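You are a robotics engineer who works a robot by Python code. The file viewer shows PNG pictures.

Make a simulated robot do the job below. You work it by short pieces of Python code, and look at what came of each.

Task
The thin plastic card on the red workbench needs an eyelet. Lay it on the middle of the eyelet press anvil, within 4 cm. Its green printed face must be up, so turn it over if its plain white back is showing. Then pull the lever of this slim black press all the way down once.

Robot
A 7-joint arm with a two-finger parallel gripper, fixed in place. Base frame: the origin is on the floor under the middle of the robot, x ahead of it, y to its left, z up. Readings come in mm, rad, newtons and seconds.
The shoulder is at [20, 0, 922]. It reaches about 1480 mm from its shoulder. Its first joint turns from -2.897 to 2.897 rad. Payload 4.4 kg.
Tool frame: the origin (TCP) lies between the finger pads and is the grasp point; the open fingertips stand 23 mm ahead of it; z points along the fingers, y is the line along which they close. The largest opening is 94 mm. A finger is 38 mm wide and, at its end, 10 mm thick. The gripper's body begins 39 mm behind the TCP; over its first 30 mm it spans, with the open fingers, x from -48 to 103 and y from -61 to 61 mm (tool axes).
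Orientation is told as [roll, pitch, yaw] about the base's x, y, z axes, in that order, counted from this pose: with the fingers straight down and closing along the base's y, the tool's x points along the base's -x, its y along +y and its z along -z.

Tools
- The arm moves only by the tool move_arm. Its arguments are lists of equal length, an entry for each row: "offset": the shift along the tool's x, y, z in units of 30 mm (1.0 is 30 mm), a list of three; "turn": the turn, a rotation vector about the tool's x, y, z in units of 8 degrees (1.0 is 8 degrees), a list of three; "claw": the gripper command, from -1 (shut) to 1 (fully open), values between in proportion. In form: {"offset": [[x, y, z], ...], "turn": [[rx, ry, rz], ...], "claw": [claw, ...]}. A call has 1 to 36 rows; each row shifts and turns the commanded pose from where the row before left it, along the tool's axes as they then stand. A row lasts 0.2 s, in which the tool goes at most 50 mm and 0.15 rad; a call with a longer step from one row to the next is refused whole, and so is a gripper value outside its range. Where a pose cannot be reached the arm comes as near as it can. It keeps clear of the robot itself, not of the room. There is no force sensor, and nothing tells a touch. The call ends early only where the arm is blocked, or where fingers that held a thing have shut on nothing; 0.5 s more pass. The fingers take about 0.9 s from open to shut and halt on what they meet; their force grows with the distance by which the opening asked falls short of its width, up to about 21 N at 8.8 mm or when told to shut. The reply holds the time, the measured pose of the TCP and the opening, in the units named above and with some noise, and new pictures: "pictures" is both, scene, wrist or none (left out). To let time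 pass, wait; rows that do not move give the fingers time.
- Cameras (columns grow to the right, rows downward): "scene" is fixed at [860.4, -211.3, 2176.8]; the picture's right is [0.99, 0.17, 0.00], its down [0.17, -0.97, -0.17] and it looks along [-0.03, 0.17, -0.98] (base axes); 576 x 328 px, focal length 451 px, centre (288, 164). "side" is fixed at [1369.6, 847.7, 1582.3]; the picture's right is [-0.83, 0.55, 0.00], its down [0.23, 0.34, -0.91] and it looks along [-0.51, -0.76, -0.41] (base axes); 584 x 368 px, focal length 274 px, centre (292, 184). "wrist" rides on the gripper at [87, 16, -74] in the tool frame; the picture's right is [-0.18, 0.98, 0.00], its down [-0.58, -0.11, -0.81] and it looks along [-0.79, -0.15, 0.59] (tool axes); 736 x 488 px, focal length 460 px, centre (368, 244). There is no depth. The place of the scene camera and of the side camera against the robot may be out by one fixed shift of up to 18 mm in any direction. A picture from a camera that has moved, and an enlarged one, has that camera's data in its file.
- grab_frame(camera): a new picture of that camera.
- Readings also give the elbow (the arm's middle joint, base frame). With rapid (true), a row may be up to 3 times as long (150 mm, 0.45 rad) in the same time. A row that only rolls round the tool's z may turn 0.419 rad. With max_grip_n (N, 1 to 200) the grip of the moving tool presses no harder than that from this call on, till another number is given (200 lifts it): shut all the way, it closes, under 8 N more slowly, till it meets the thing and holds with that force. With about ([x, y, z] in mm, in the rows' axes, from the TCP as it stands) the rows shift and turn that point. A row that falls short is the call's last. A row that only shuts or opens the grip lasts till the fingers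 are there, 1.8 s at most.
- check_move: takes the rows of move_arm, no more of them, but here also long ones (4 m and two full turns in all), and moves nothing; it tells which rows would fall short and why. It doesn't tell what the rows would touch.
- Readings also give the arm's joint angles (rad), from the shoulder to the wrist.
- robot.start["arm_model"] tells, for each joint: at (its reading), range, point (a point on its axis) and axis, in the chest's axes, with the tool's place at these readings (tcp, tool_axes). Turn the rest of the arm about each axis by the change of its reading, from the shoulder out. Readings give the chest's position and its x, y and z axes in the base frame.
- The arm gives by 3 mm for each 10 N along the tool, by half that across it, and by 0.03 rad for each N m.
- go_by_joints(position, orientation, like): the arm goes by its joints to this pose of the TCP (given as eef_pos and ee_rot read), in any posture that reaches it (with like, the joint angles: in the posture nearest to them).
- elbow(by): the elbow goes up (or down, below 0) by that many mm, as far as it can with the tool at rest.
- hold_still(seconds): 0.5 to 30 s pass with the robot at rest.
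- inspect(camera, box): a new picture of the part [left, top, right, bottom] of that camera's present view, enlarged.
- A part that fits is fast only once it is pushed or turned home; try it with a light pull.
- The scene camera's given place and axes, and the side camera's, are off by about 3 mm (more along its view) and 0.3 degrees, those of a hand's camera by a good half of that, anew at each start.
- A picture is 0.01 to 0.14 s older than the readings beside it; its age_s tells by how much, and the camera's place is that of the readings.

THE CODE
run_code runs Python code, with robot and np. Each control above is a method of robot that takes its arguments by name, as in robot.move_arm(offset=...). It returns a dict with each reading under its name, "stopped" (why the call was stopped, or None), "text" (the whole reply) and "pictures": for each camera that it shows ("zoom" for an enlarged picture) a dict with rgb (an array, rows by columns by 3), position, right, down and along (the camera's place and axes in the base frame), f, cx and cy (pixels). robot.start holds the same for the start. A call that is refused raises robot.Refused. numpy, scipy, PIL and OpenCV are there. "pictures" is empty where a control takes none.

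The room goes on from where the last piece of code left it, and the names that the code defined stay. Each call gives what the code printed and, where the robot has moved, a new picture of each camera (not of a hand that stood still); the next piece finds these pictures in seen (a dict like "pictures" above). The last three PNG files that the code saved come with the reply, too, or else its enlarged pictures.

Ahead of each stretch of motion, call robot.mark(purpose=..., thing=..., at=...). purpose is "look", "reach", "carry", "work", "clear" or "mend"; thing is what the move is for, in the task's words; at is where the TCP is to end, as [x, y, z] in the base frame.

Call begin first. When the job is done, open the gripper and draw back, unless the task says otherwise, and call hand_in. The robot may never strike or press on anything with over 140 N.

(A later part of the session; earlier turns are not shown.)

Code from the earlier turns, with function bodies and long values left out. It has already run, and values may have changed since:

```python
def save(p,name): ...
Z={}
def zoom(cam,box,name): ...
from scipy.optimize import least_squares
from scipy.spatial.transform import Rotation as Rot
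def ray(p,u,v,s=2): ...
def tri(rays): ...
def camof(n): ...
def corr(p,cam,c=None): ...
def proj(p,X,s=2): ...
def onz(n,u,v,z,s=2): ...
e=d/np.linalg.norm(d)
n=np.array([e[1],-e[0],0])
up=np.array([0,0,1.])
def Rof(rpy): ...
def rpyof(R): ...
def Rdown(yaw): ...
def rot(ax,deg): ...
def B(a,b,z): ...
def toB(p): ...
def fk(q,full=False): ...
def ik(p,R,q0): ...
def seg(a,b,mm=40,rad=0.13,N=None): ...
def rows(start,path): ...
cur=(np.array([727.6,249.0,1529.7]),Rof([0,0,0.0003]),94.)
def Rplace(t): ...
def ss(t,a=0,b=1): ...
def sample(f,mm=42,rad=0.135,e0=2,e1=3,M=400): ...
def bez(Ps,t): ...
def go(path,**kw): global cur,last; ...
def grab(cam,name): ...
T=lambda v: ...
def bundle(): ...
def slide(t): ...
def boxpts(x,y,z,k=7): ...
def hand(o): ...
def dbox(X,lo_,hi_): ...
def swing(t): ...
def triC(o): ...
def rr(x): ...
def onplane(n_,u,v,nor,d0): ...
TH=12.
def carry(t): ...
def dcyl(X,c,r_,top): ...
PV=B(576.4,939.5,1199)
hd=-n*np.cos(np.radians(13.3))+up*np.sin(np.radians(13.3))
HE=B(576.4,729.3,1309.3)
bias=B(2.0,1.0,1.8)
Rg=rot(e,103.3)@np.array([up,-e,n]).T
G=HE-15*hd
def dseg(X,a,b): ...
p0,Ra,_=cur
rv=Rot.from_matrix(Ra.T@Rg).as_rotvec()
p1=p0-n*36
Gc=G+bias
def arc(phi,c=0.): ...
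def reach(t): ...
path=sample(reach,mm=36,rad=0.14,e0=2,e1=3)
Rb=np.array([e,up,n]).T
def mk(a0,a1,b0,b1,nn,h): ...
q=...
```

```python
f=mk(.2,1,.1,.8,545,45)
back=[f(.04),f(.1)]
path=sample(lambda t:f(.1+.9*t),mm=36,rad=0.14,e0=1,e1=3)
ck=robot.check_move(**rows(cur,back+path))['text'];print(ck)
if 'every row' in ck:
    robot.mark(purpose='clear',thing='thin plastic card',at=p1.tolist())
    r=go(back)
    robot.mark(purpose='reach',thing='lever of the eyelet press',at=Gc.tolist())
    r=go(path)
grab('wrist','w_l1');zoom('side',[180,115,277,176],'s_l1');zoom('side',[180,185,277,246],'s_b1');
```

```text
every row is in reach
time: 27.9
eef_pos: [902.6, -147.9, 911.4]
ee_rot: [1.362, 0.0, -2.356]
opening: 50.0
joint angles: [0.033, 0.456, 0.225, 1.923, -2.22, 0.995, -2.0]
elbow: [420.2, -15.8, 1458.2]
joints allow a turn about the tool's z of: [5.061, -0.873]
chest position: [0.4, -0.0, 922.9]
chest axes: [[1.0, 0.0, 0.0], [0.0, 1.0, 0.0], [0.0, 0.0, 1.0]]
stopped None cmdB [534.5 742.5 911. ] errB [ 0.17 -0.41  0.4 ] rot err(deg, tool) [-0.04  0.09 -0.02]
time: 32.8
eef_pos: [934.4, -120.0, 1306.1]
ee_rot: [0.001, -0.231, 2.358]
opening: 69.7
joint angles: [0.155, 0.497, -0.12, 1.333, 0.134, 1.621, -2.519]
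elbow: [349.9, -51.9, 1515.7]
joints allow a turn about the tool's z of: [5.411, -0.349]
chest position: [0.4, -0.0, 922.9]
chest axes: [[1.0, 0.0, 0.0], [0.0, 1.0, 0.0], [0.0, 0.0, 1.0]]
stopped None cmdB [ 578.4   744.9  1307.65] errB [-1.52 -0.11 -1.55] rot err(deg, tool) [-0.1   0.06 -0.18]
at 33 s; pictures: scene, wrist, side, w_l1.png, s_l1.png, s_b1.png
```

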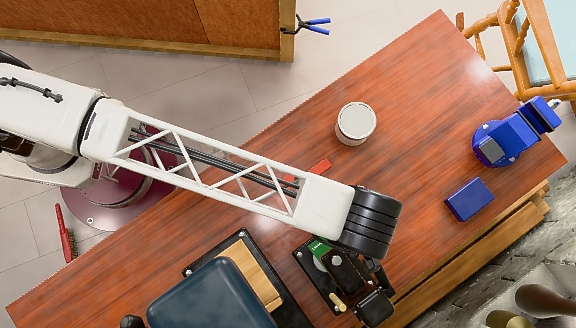

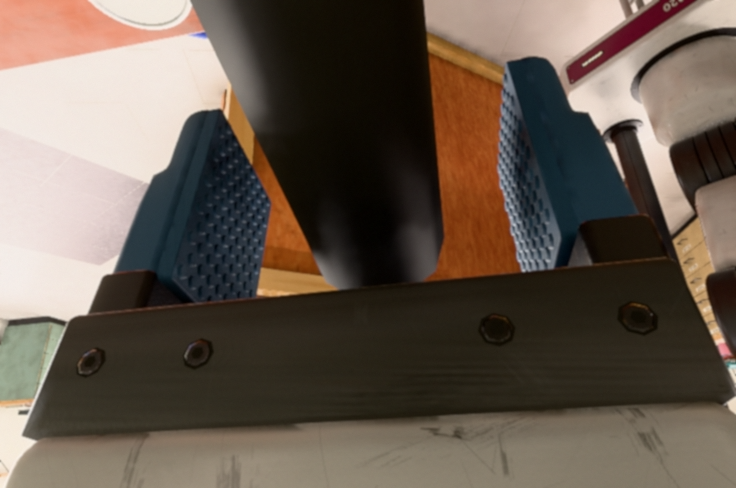

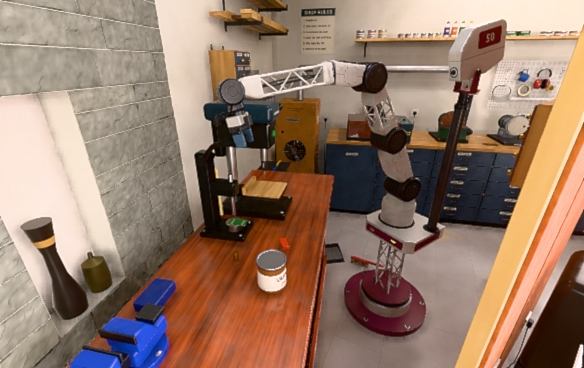

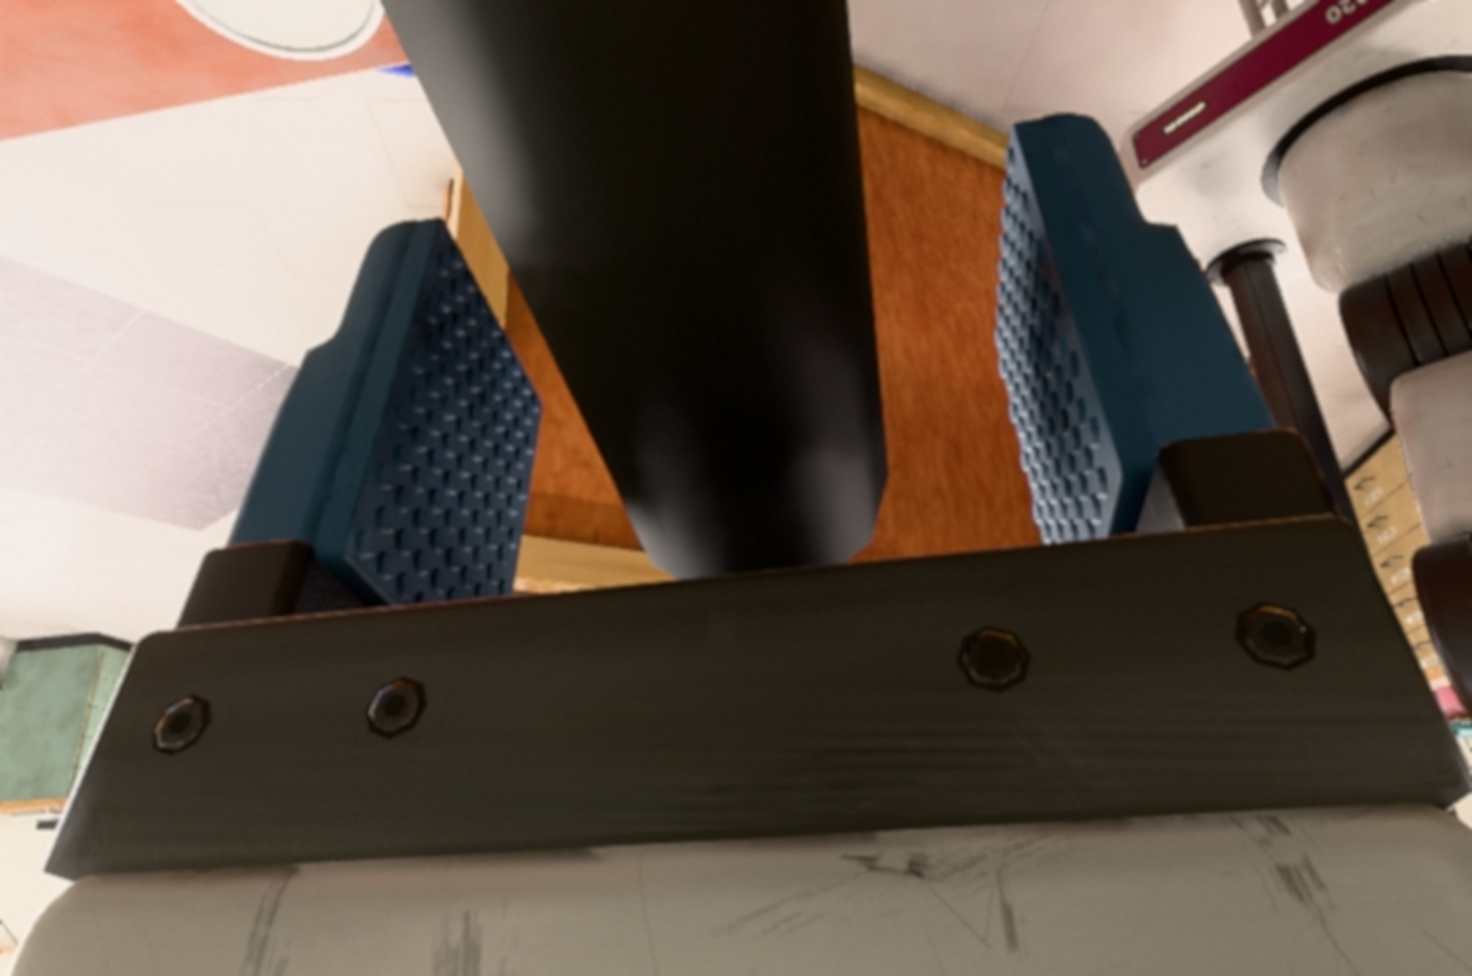

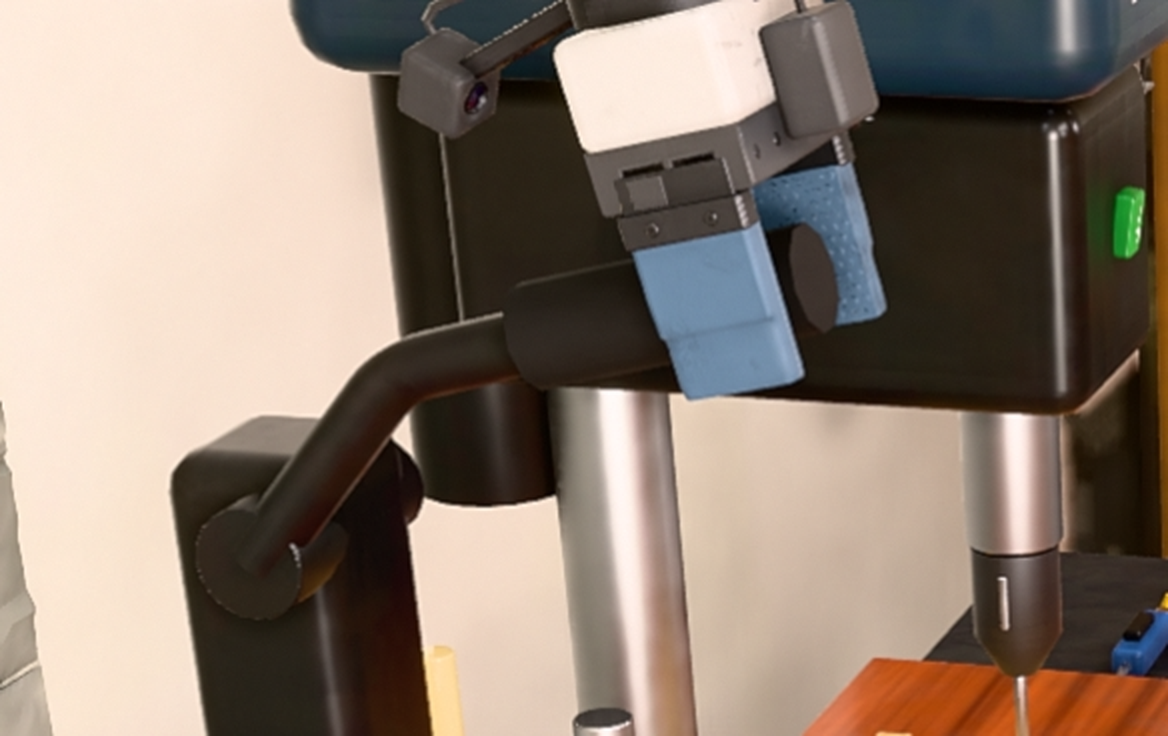

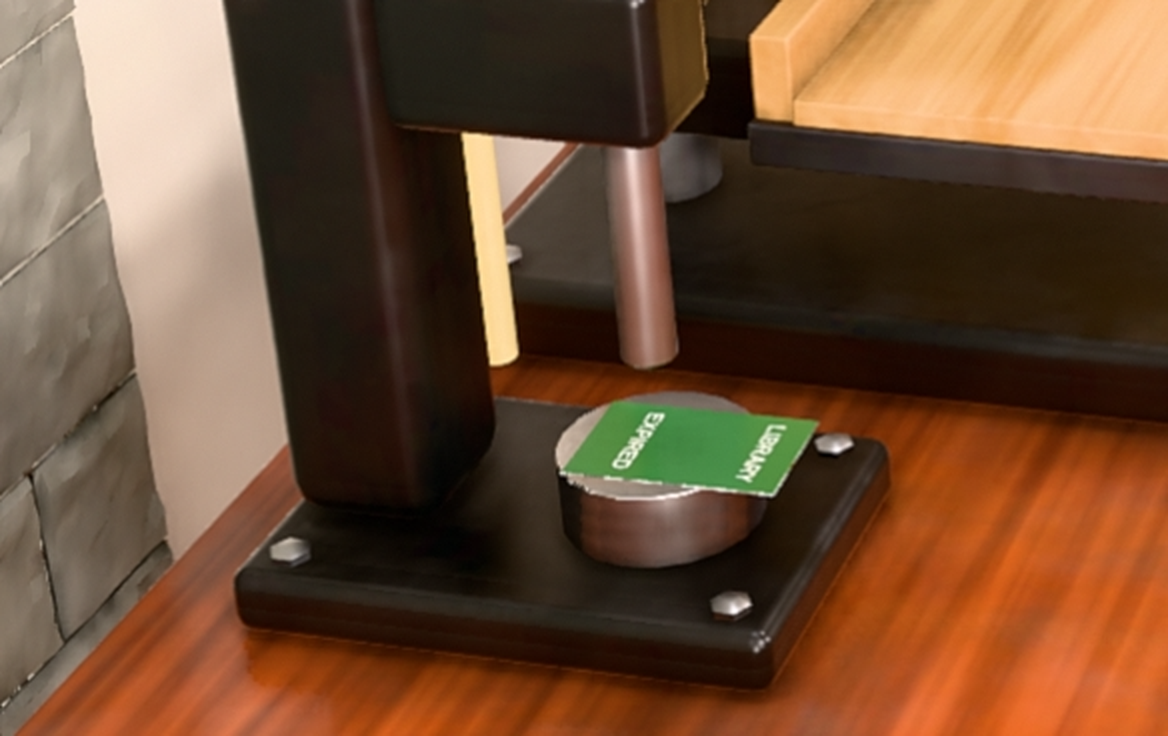

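```python
pm=np.array(last['eef_pos']);Rm=Rof(last['ee_rot'])
def sil(x):
    out=[]
    for u,v in ((383,0),(620,495),(849,0),(886,460)):
        o,d=ray(corr(Z['w_l1'],'wrist'),u,v);o=Rm.T@(o-pm);d=Rm.T@d
        w=np.array([x[0]-o[1],x[1]-o[2]]);dd=d[1:]/np.linalg.norm(d[1:]);out.append(abs(w[0]*dd[1]-w[1]*dd[0])-17.5)
    return out
s=least_squares(sil,[0,0]);print('handle y,z in tool',s.x,s.fun)
if abs(s.x[0])<4:
    bias=bias-e*s.x[0]
    robot.mark(purpose='work',thing='lever of the eyelet press',at=arc(65)[0].tolist())
    r=go([arc(0,55.),arc(0,0.)]+[arc(a) for a in (2,6,12,18,24,30,35,38.5,40)])
    grab('wrist','w_l2');zoom('side',[185,135,282,196],'s_l2');zoom('side',[180,185,277,246],'s_b2');
```

```text
handle y,z in tool [-0.45  1.5 ] [-0.29  0.28  0.23 -0.23]
time: 36.2
eef_pos: [918.8, -103.6, 1157.0]
ee_rot: [-0.005, 0.468, 2.356]
opening: 35.9
joint angles: [0.056, 0.312, 0.026, 1.688, -0.429, 0.799, -2.161]
elbow: [283.4, -15.2, 1548.1]
joints allow a turn about the tool's z of: [5.061, -0.698]
chest position: [0.4, -0.0, 922.9]
chest axes: [[1.0, 0.0, 0.0], [0.0, 1.0, 0.0001], [0.0, -0.0001, 1.0]]
stopped None cmdB [ 578.85  721.98 1156.92] errB [-1.43  0.18  0.08] rot err(deg, tool) [ 0.32  0.11 -0.06]
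at 36 s; pictures: scene, wrist, side, w_l2.png, s_l2.png, s_b2.png
```

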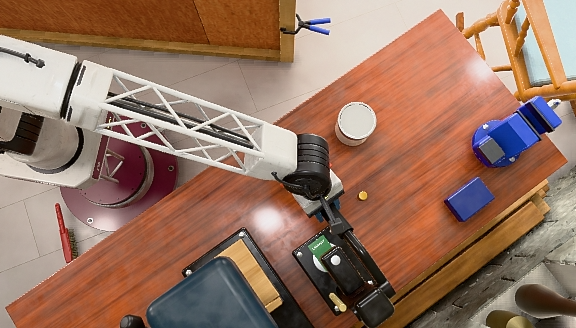

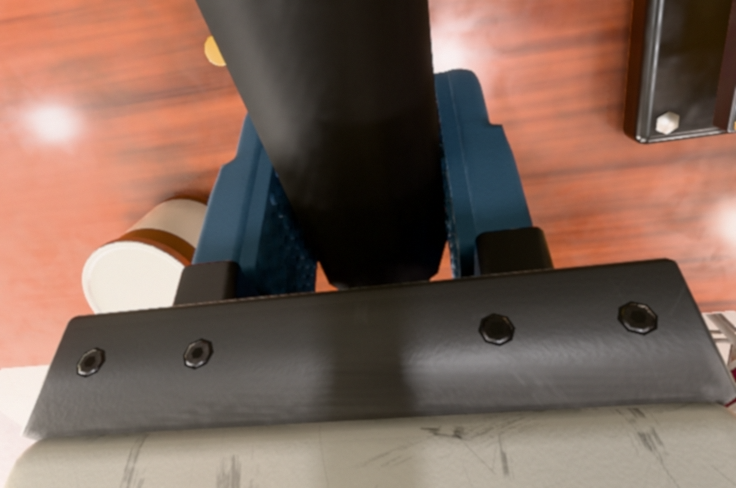

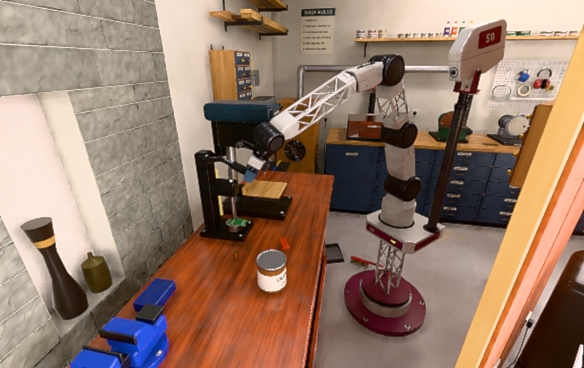

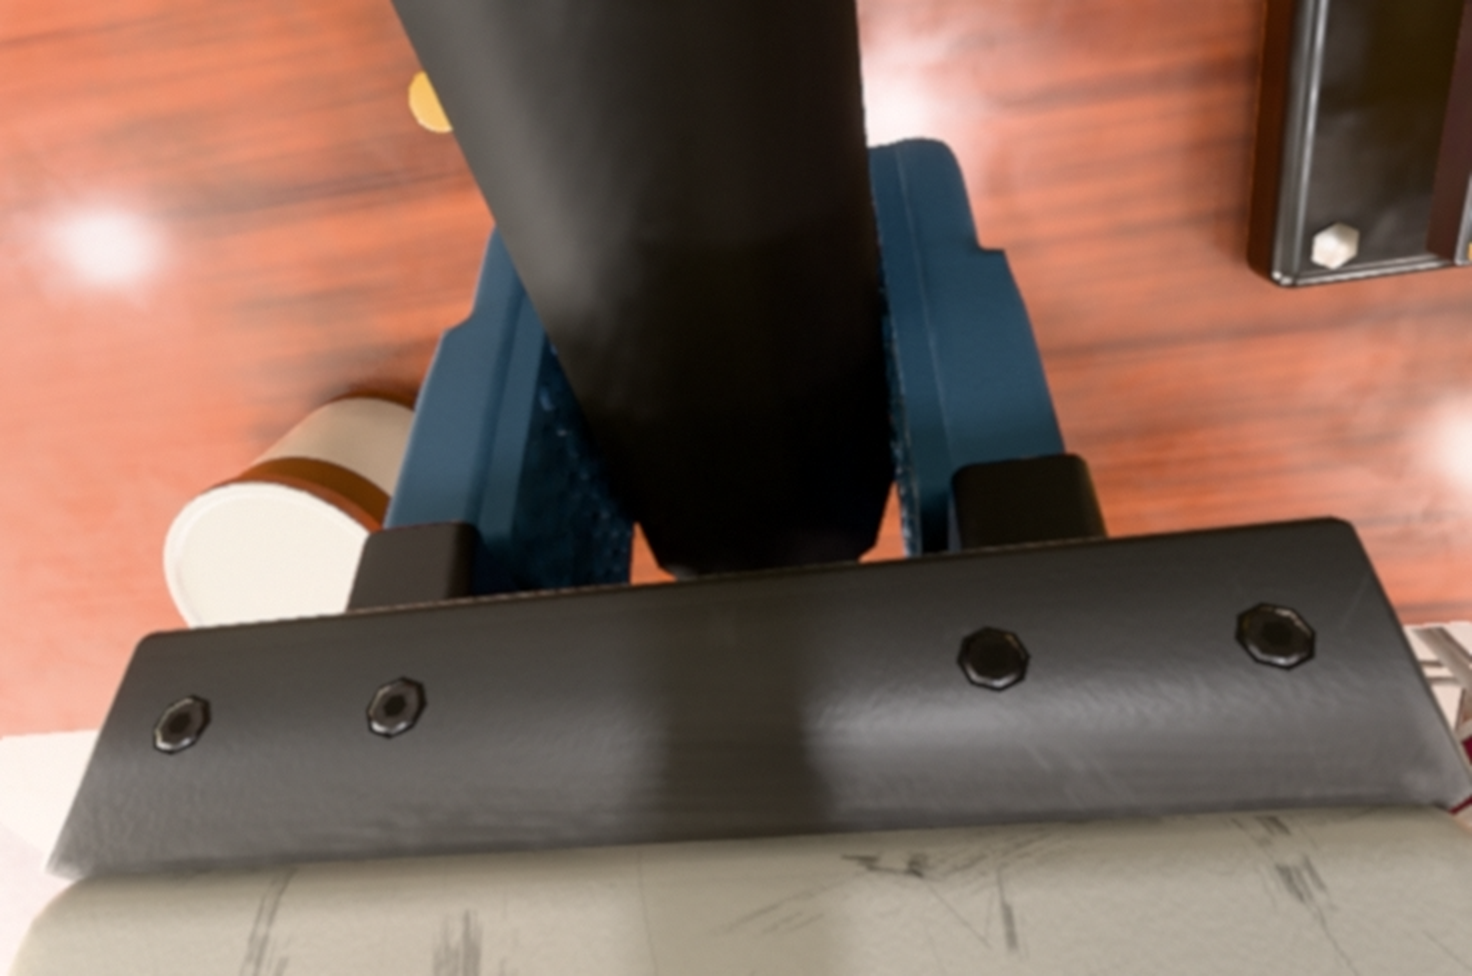

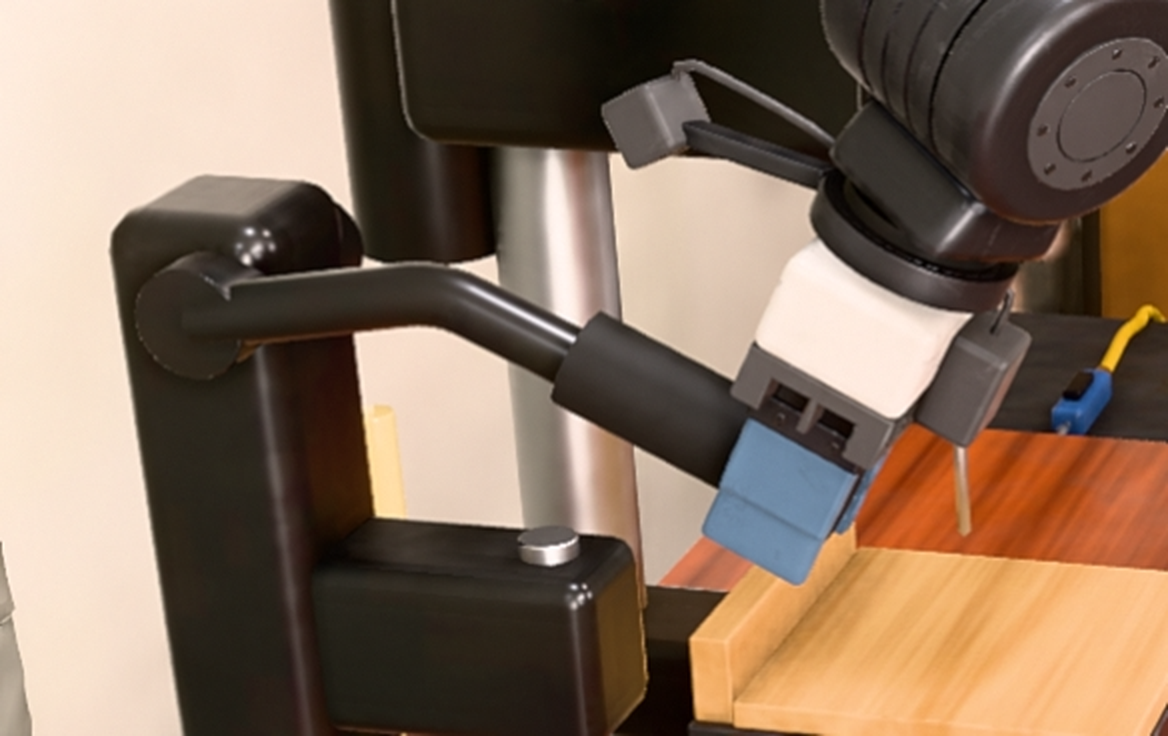

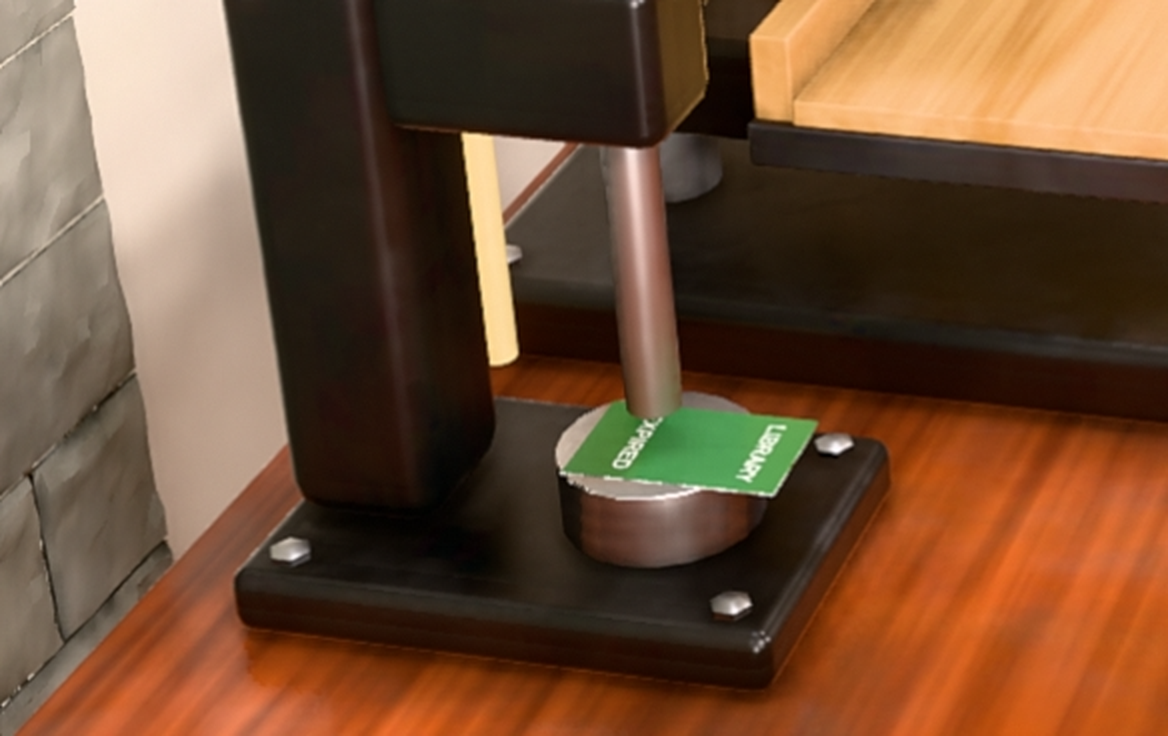

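```python
print('ram',toB(onplane('s_b2',654,403,e,529.4)))
def lag():
    d=np.array(last['eef_pos'])-cur[0];print('lag in tool',cur[1].T@d)
r=go([arc(a) for a in (43,48,53,56,58)]);lag()
grab('wrist','w_l3');zoom('side',[185,145,282,206],'s_l3');zoom('side',[180,185,277,246],'s_b3');
```

```text
ram [529.4  839.89 907.24]
time: 37.6
eef_pos: [937.6, -121.4, 1093.9]
ee_rot: [-0.004, 0.782, 2.354]
opening: 35.6
joint angles: [0.038, 0.38, -0.026, 1.824, -1.035, 0.588, -1.611]
elbow: [307.9, -11.3, 1536.5]
joints allow a turn about the tool's z of: [4.712, -1.396]
chest position: [0.3, -0.0, 922.9]
chest axes: [[1.0, 0.0, 0.0001], [0.0, 1.0, 0.0], [-0.0001, 0.0, 1.0]]
stopped None cmdB [ 578.85  746.23 1091.54] errB [-0.69  1.81  2.36] rot err(deg, tool) [0.2  0.11 0.03]
lag in tool [ 2.94  0.69 -0.41]
at 38 s; pictures: scene, wrist, side, w_l3.png, s_l3.png, s_b3.png
```

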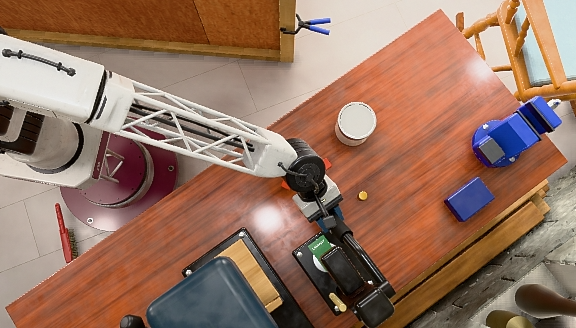

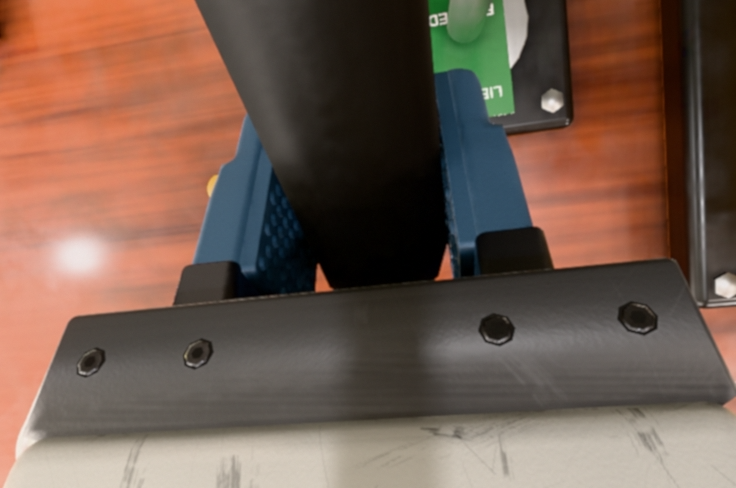

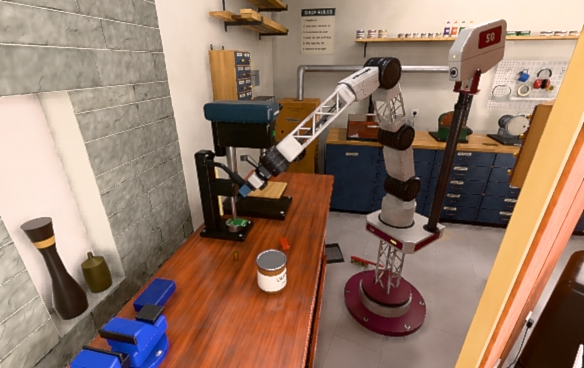

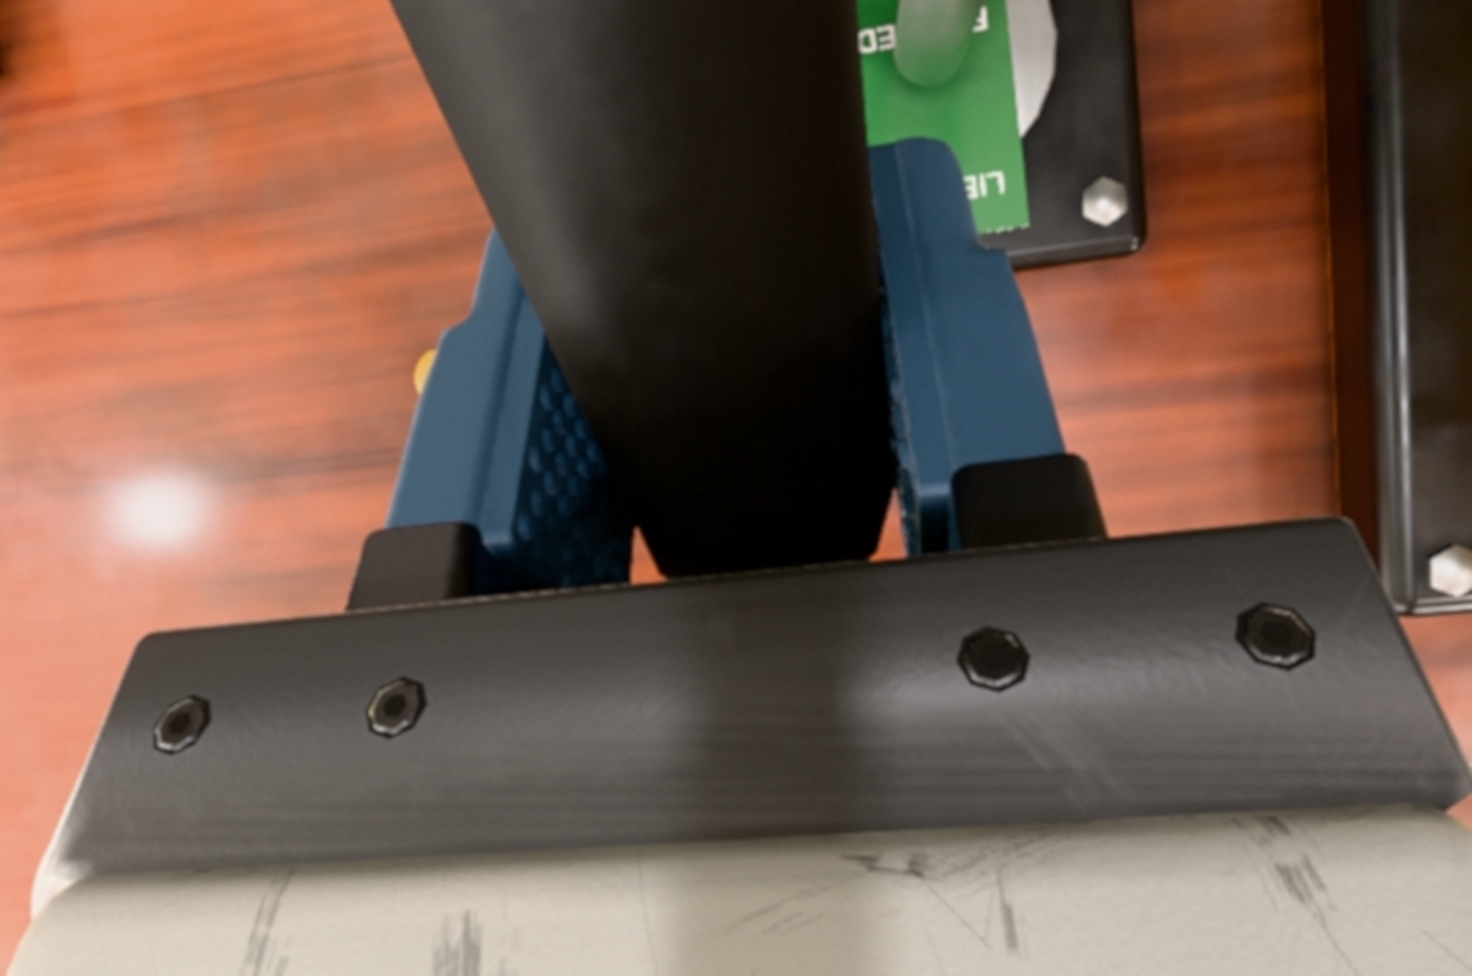

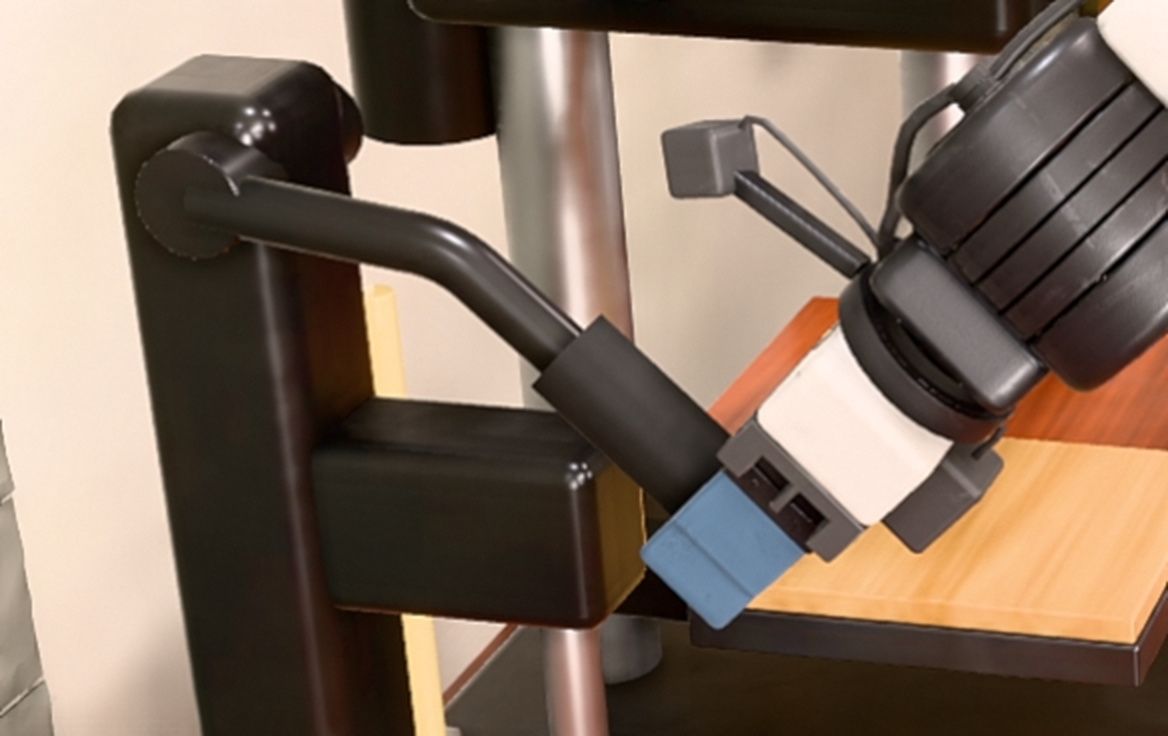

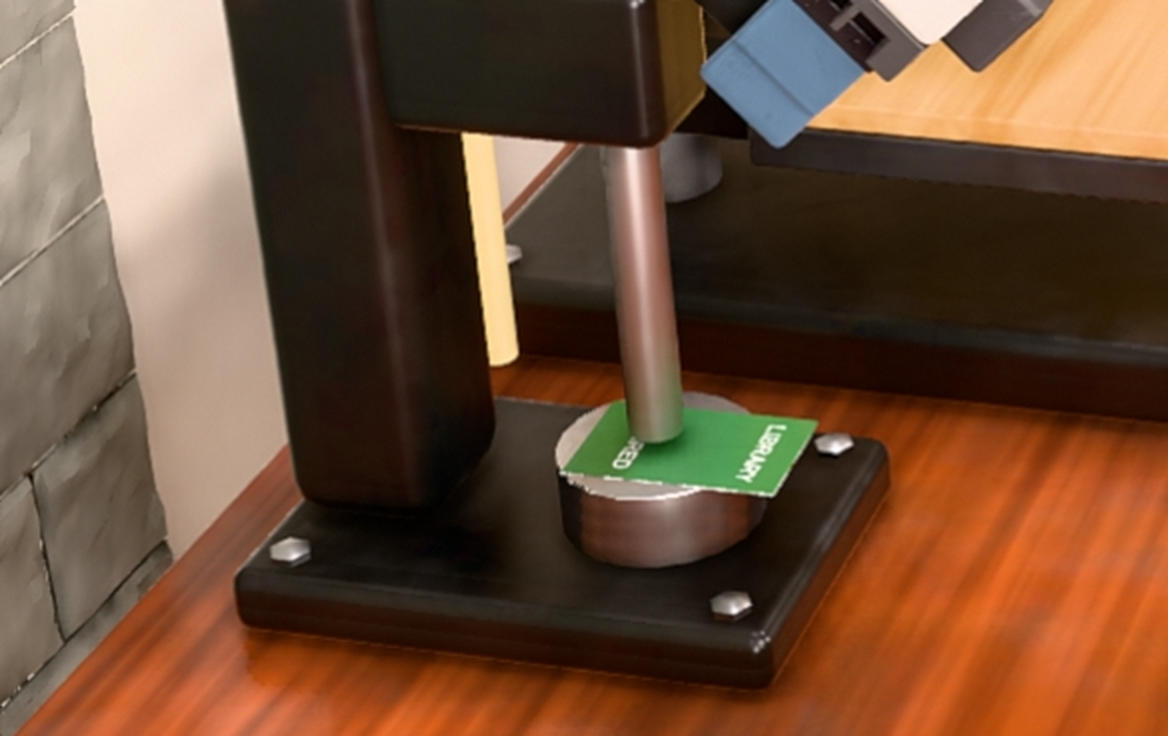

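```python
print('ram',toB(onplane('s_b3',656,427,e,529.4)))
r=go([arc(a) for a in (60.5,63,65.5,67.5)]);lag()
grab('wrist','w_l4');zoom('side',[185,145,282,206],'s_l4');zoom('side',[180,185,277,246],'s_b4');
```

```text
ram [529.4  840.04 896.34]
time: 38.9
eef_pos: [949.7, -134.5, 1064.3]
ee_rot: [-0.003, 0.949, 2.357]
opening: 36.0
joint angles: [0.04, 0.393, 0.035, 1.824, -1.431, 0.586, -1.244]
elbow: [333.5, -14.2, 1522.7]
joints allow a turn about the tool's z of: [4.363, -1.745]
chest position: [0.3, -0.0, 922.9]
chest axes: [[1.0, -0.0001, 0.0001], [0.0001, 1.0, 0.0], [-0.0001, 0.0, 1.0]]
stopped None cmdB [ 578.85  766.93 1060.98] errB [-1.37 -1.07  3.32] rot err(deg, tool) [ 0.27  0.17 -0.07]
lag in tool [ 2.07  1.37 -2.81]
at 39 s; pictures: scene, wrist, side, w_l4.png, s_l4.png, s_b4.png
```

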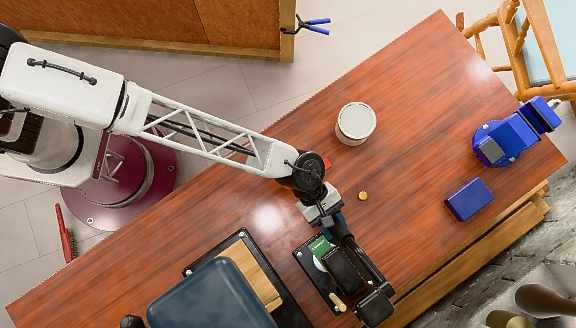

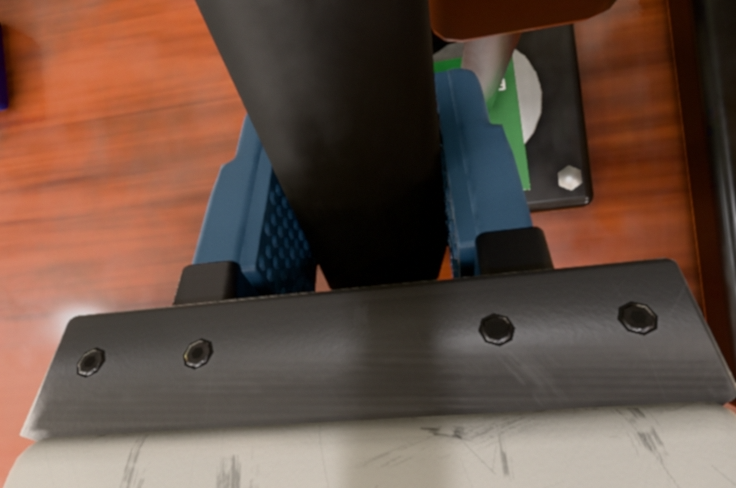

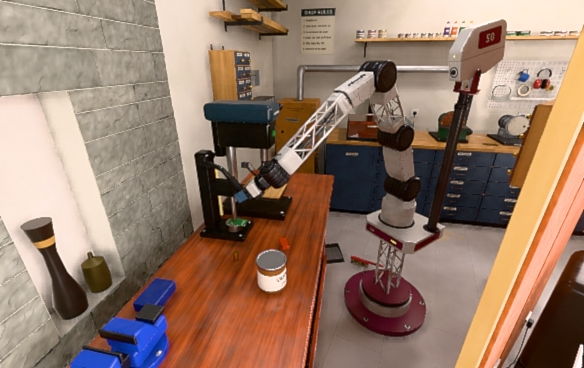

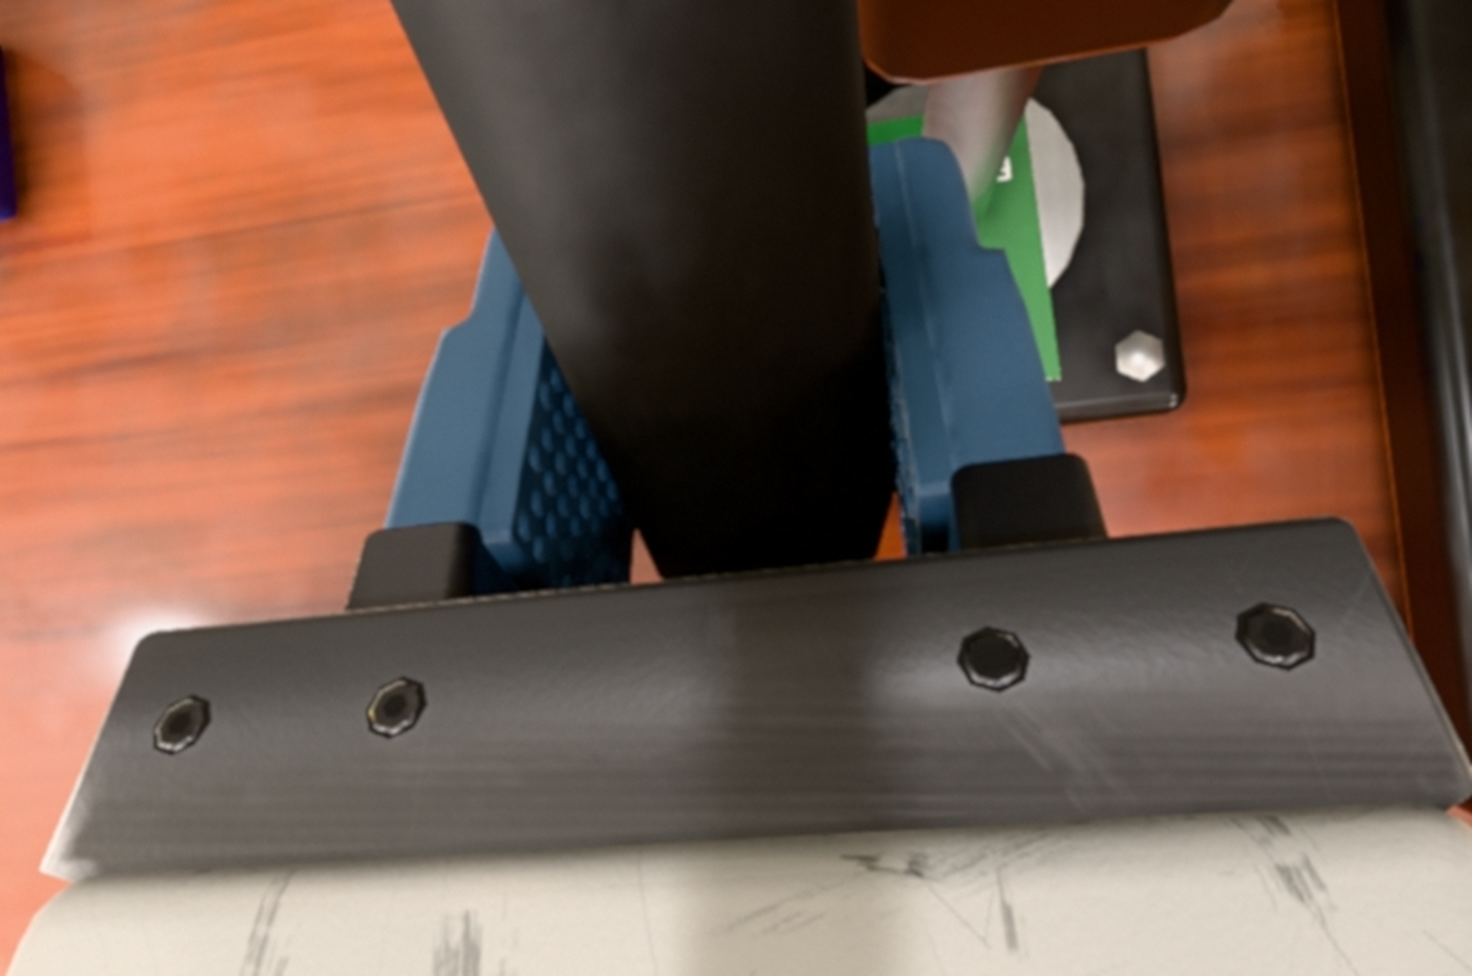

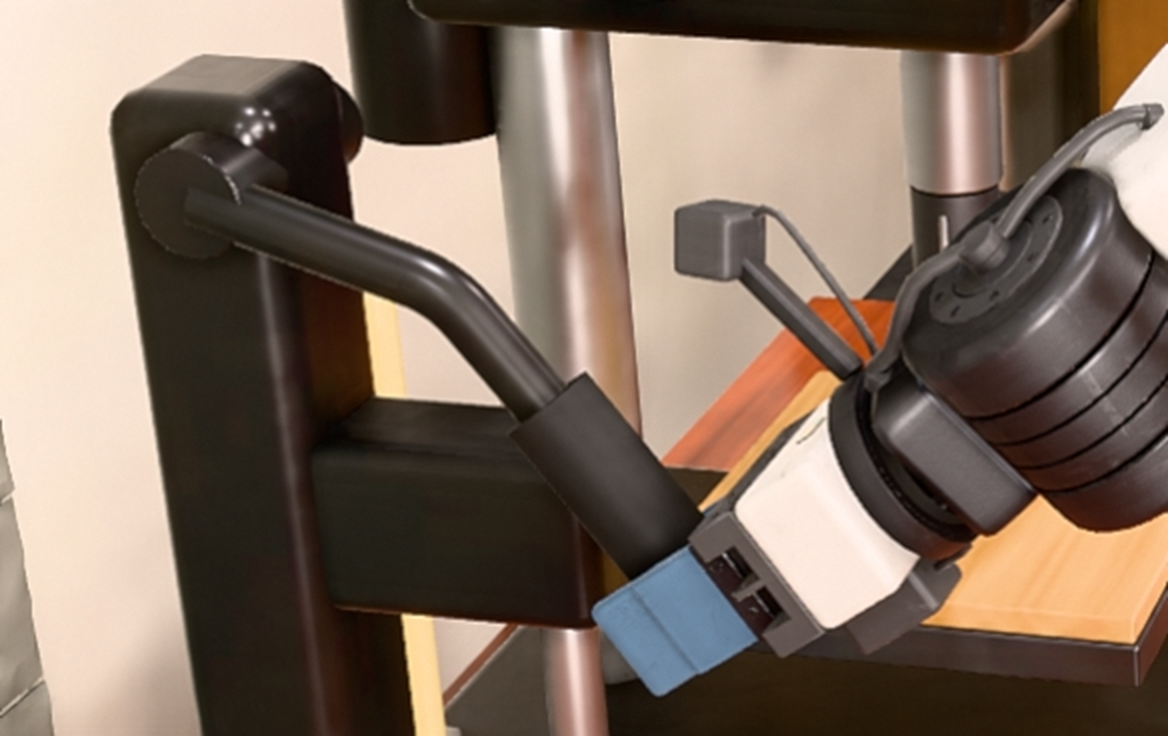

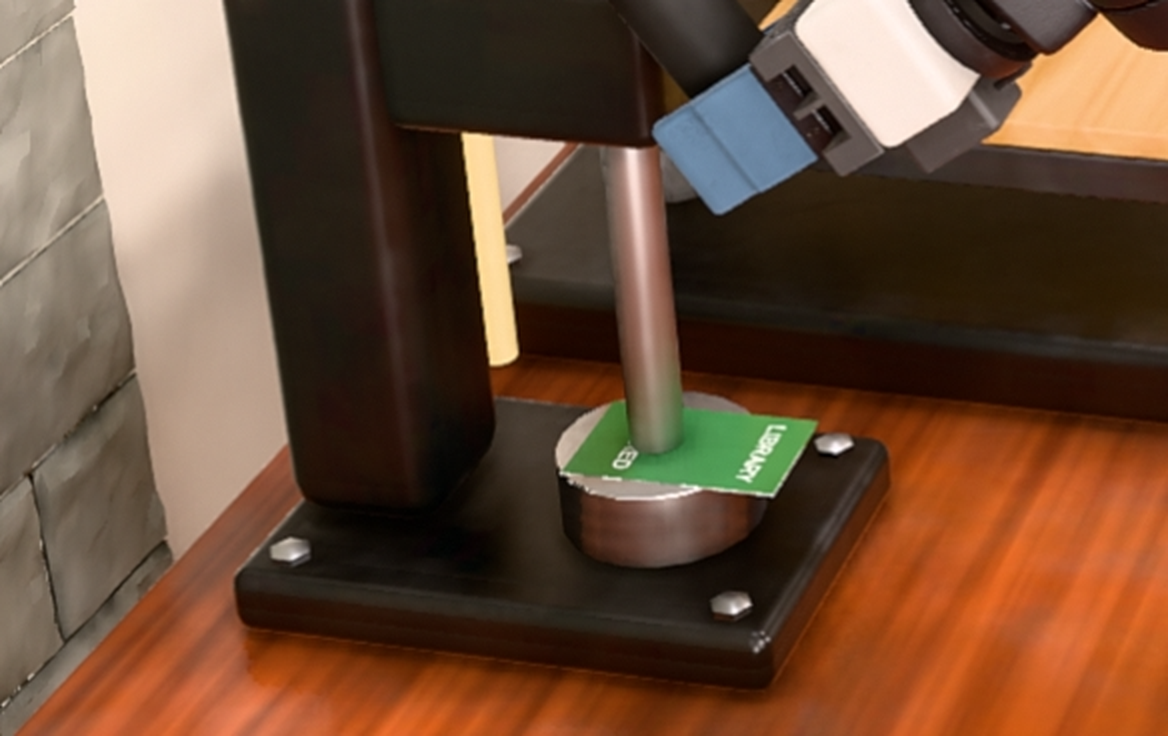

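```python
r=go([arc(a) for a in (69,70.3,71.3)]);lag()
grab('wrist','w_l5');zoom('side',[185,145,282,206],'s_l5');zoom('side',[180,185,277,246],'s_b5');
```

```text
time: 39.9
eef_pos: [955.2, -139.5, 1055.0]
ee_rot: [-0.006, 1.012, 2.354]
opening: 35.9
joint angles: [0.04, 0.396, 0.059, 1.82, -1.574, 0.607, -1.112]
elbow: [343.6, -12.8, 1513.1]
joints allow a turn about the tool's z of: [4.189, -1.92]
chest position: [0.3, 0.1, 922.9]
chest axes: [[1.0, 0.0001, 0.0001], [-0.0001, 1.0, -0.0001], [-0.0001, 0.0001, 1.0]]
stopped None cmdB [ 578.85  776.58 1049.78] errB [-1.   -3.3   5.22] rot err(deg, tool) [ 0.3  -0.02  0.03]
lag in tool [ 2.68  1.   -5.56]
at 40 s; pictures: scene, wrist, side, w_l5.png, s_l5.png, s_b5.png
```

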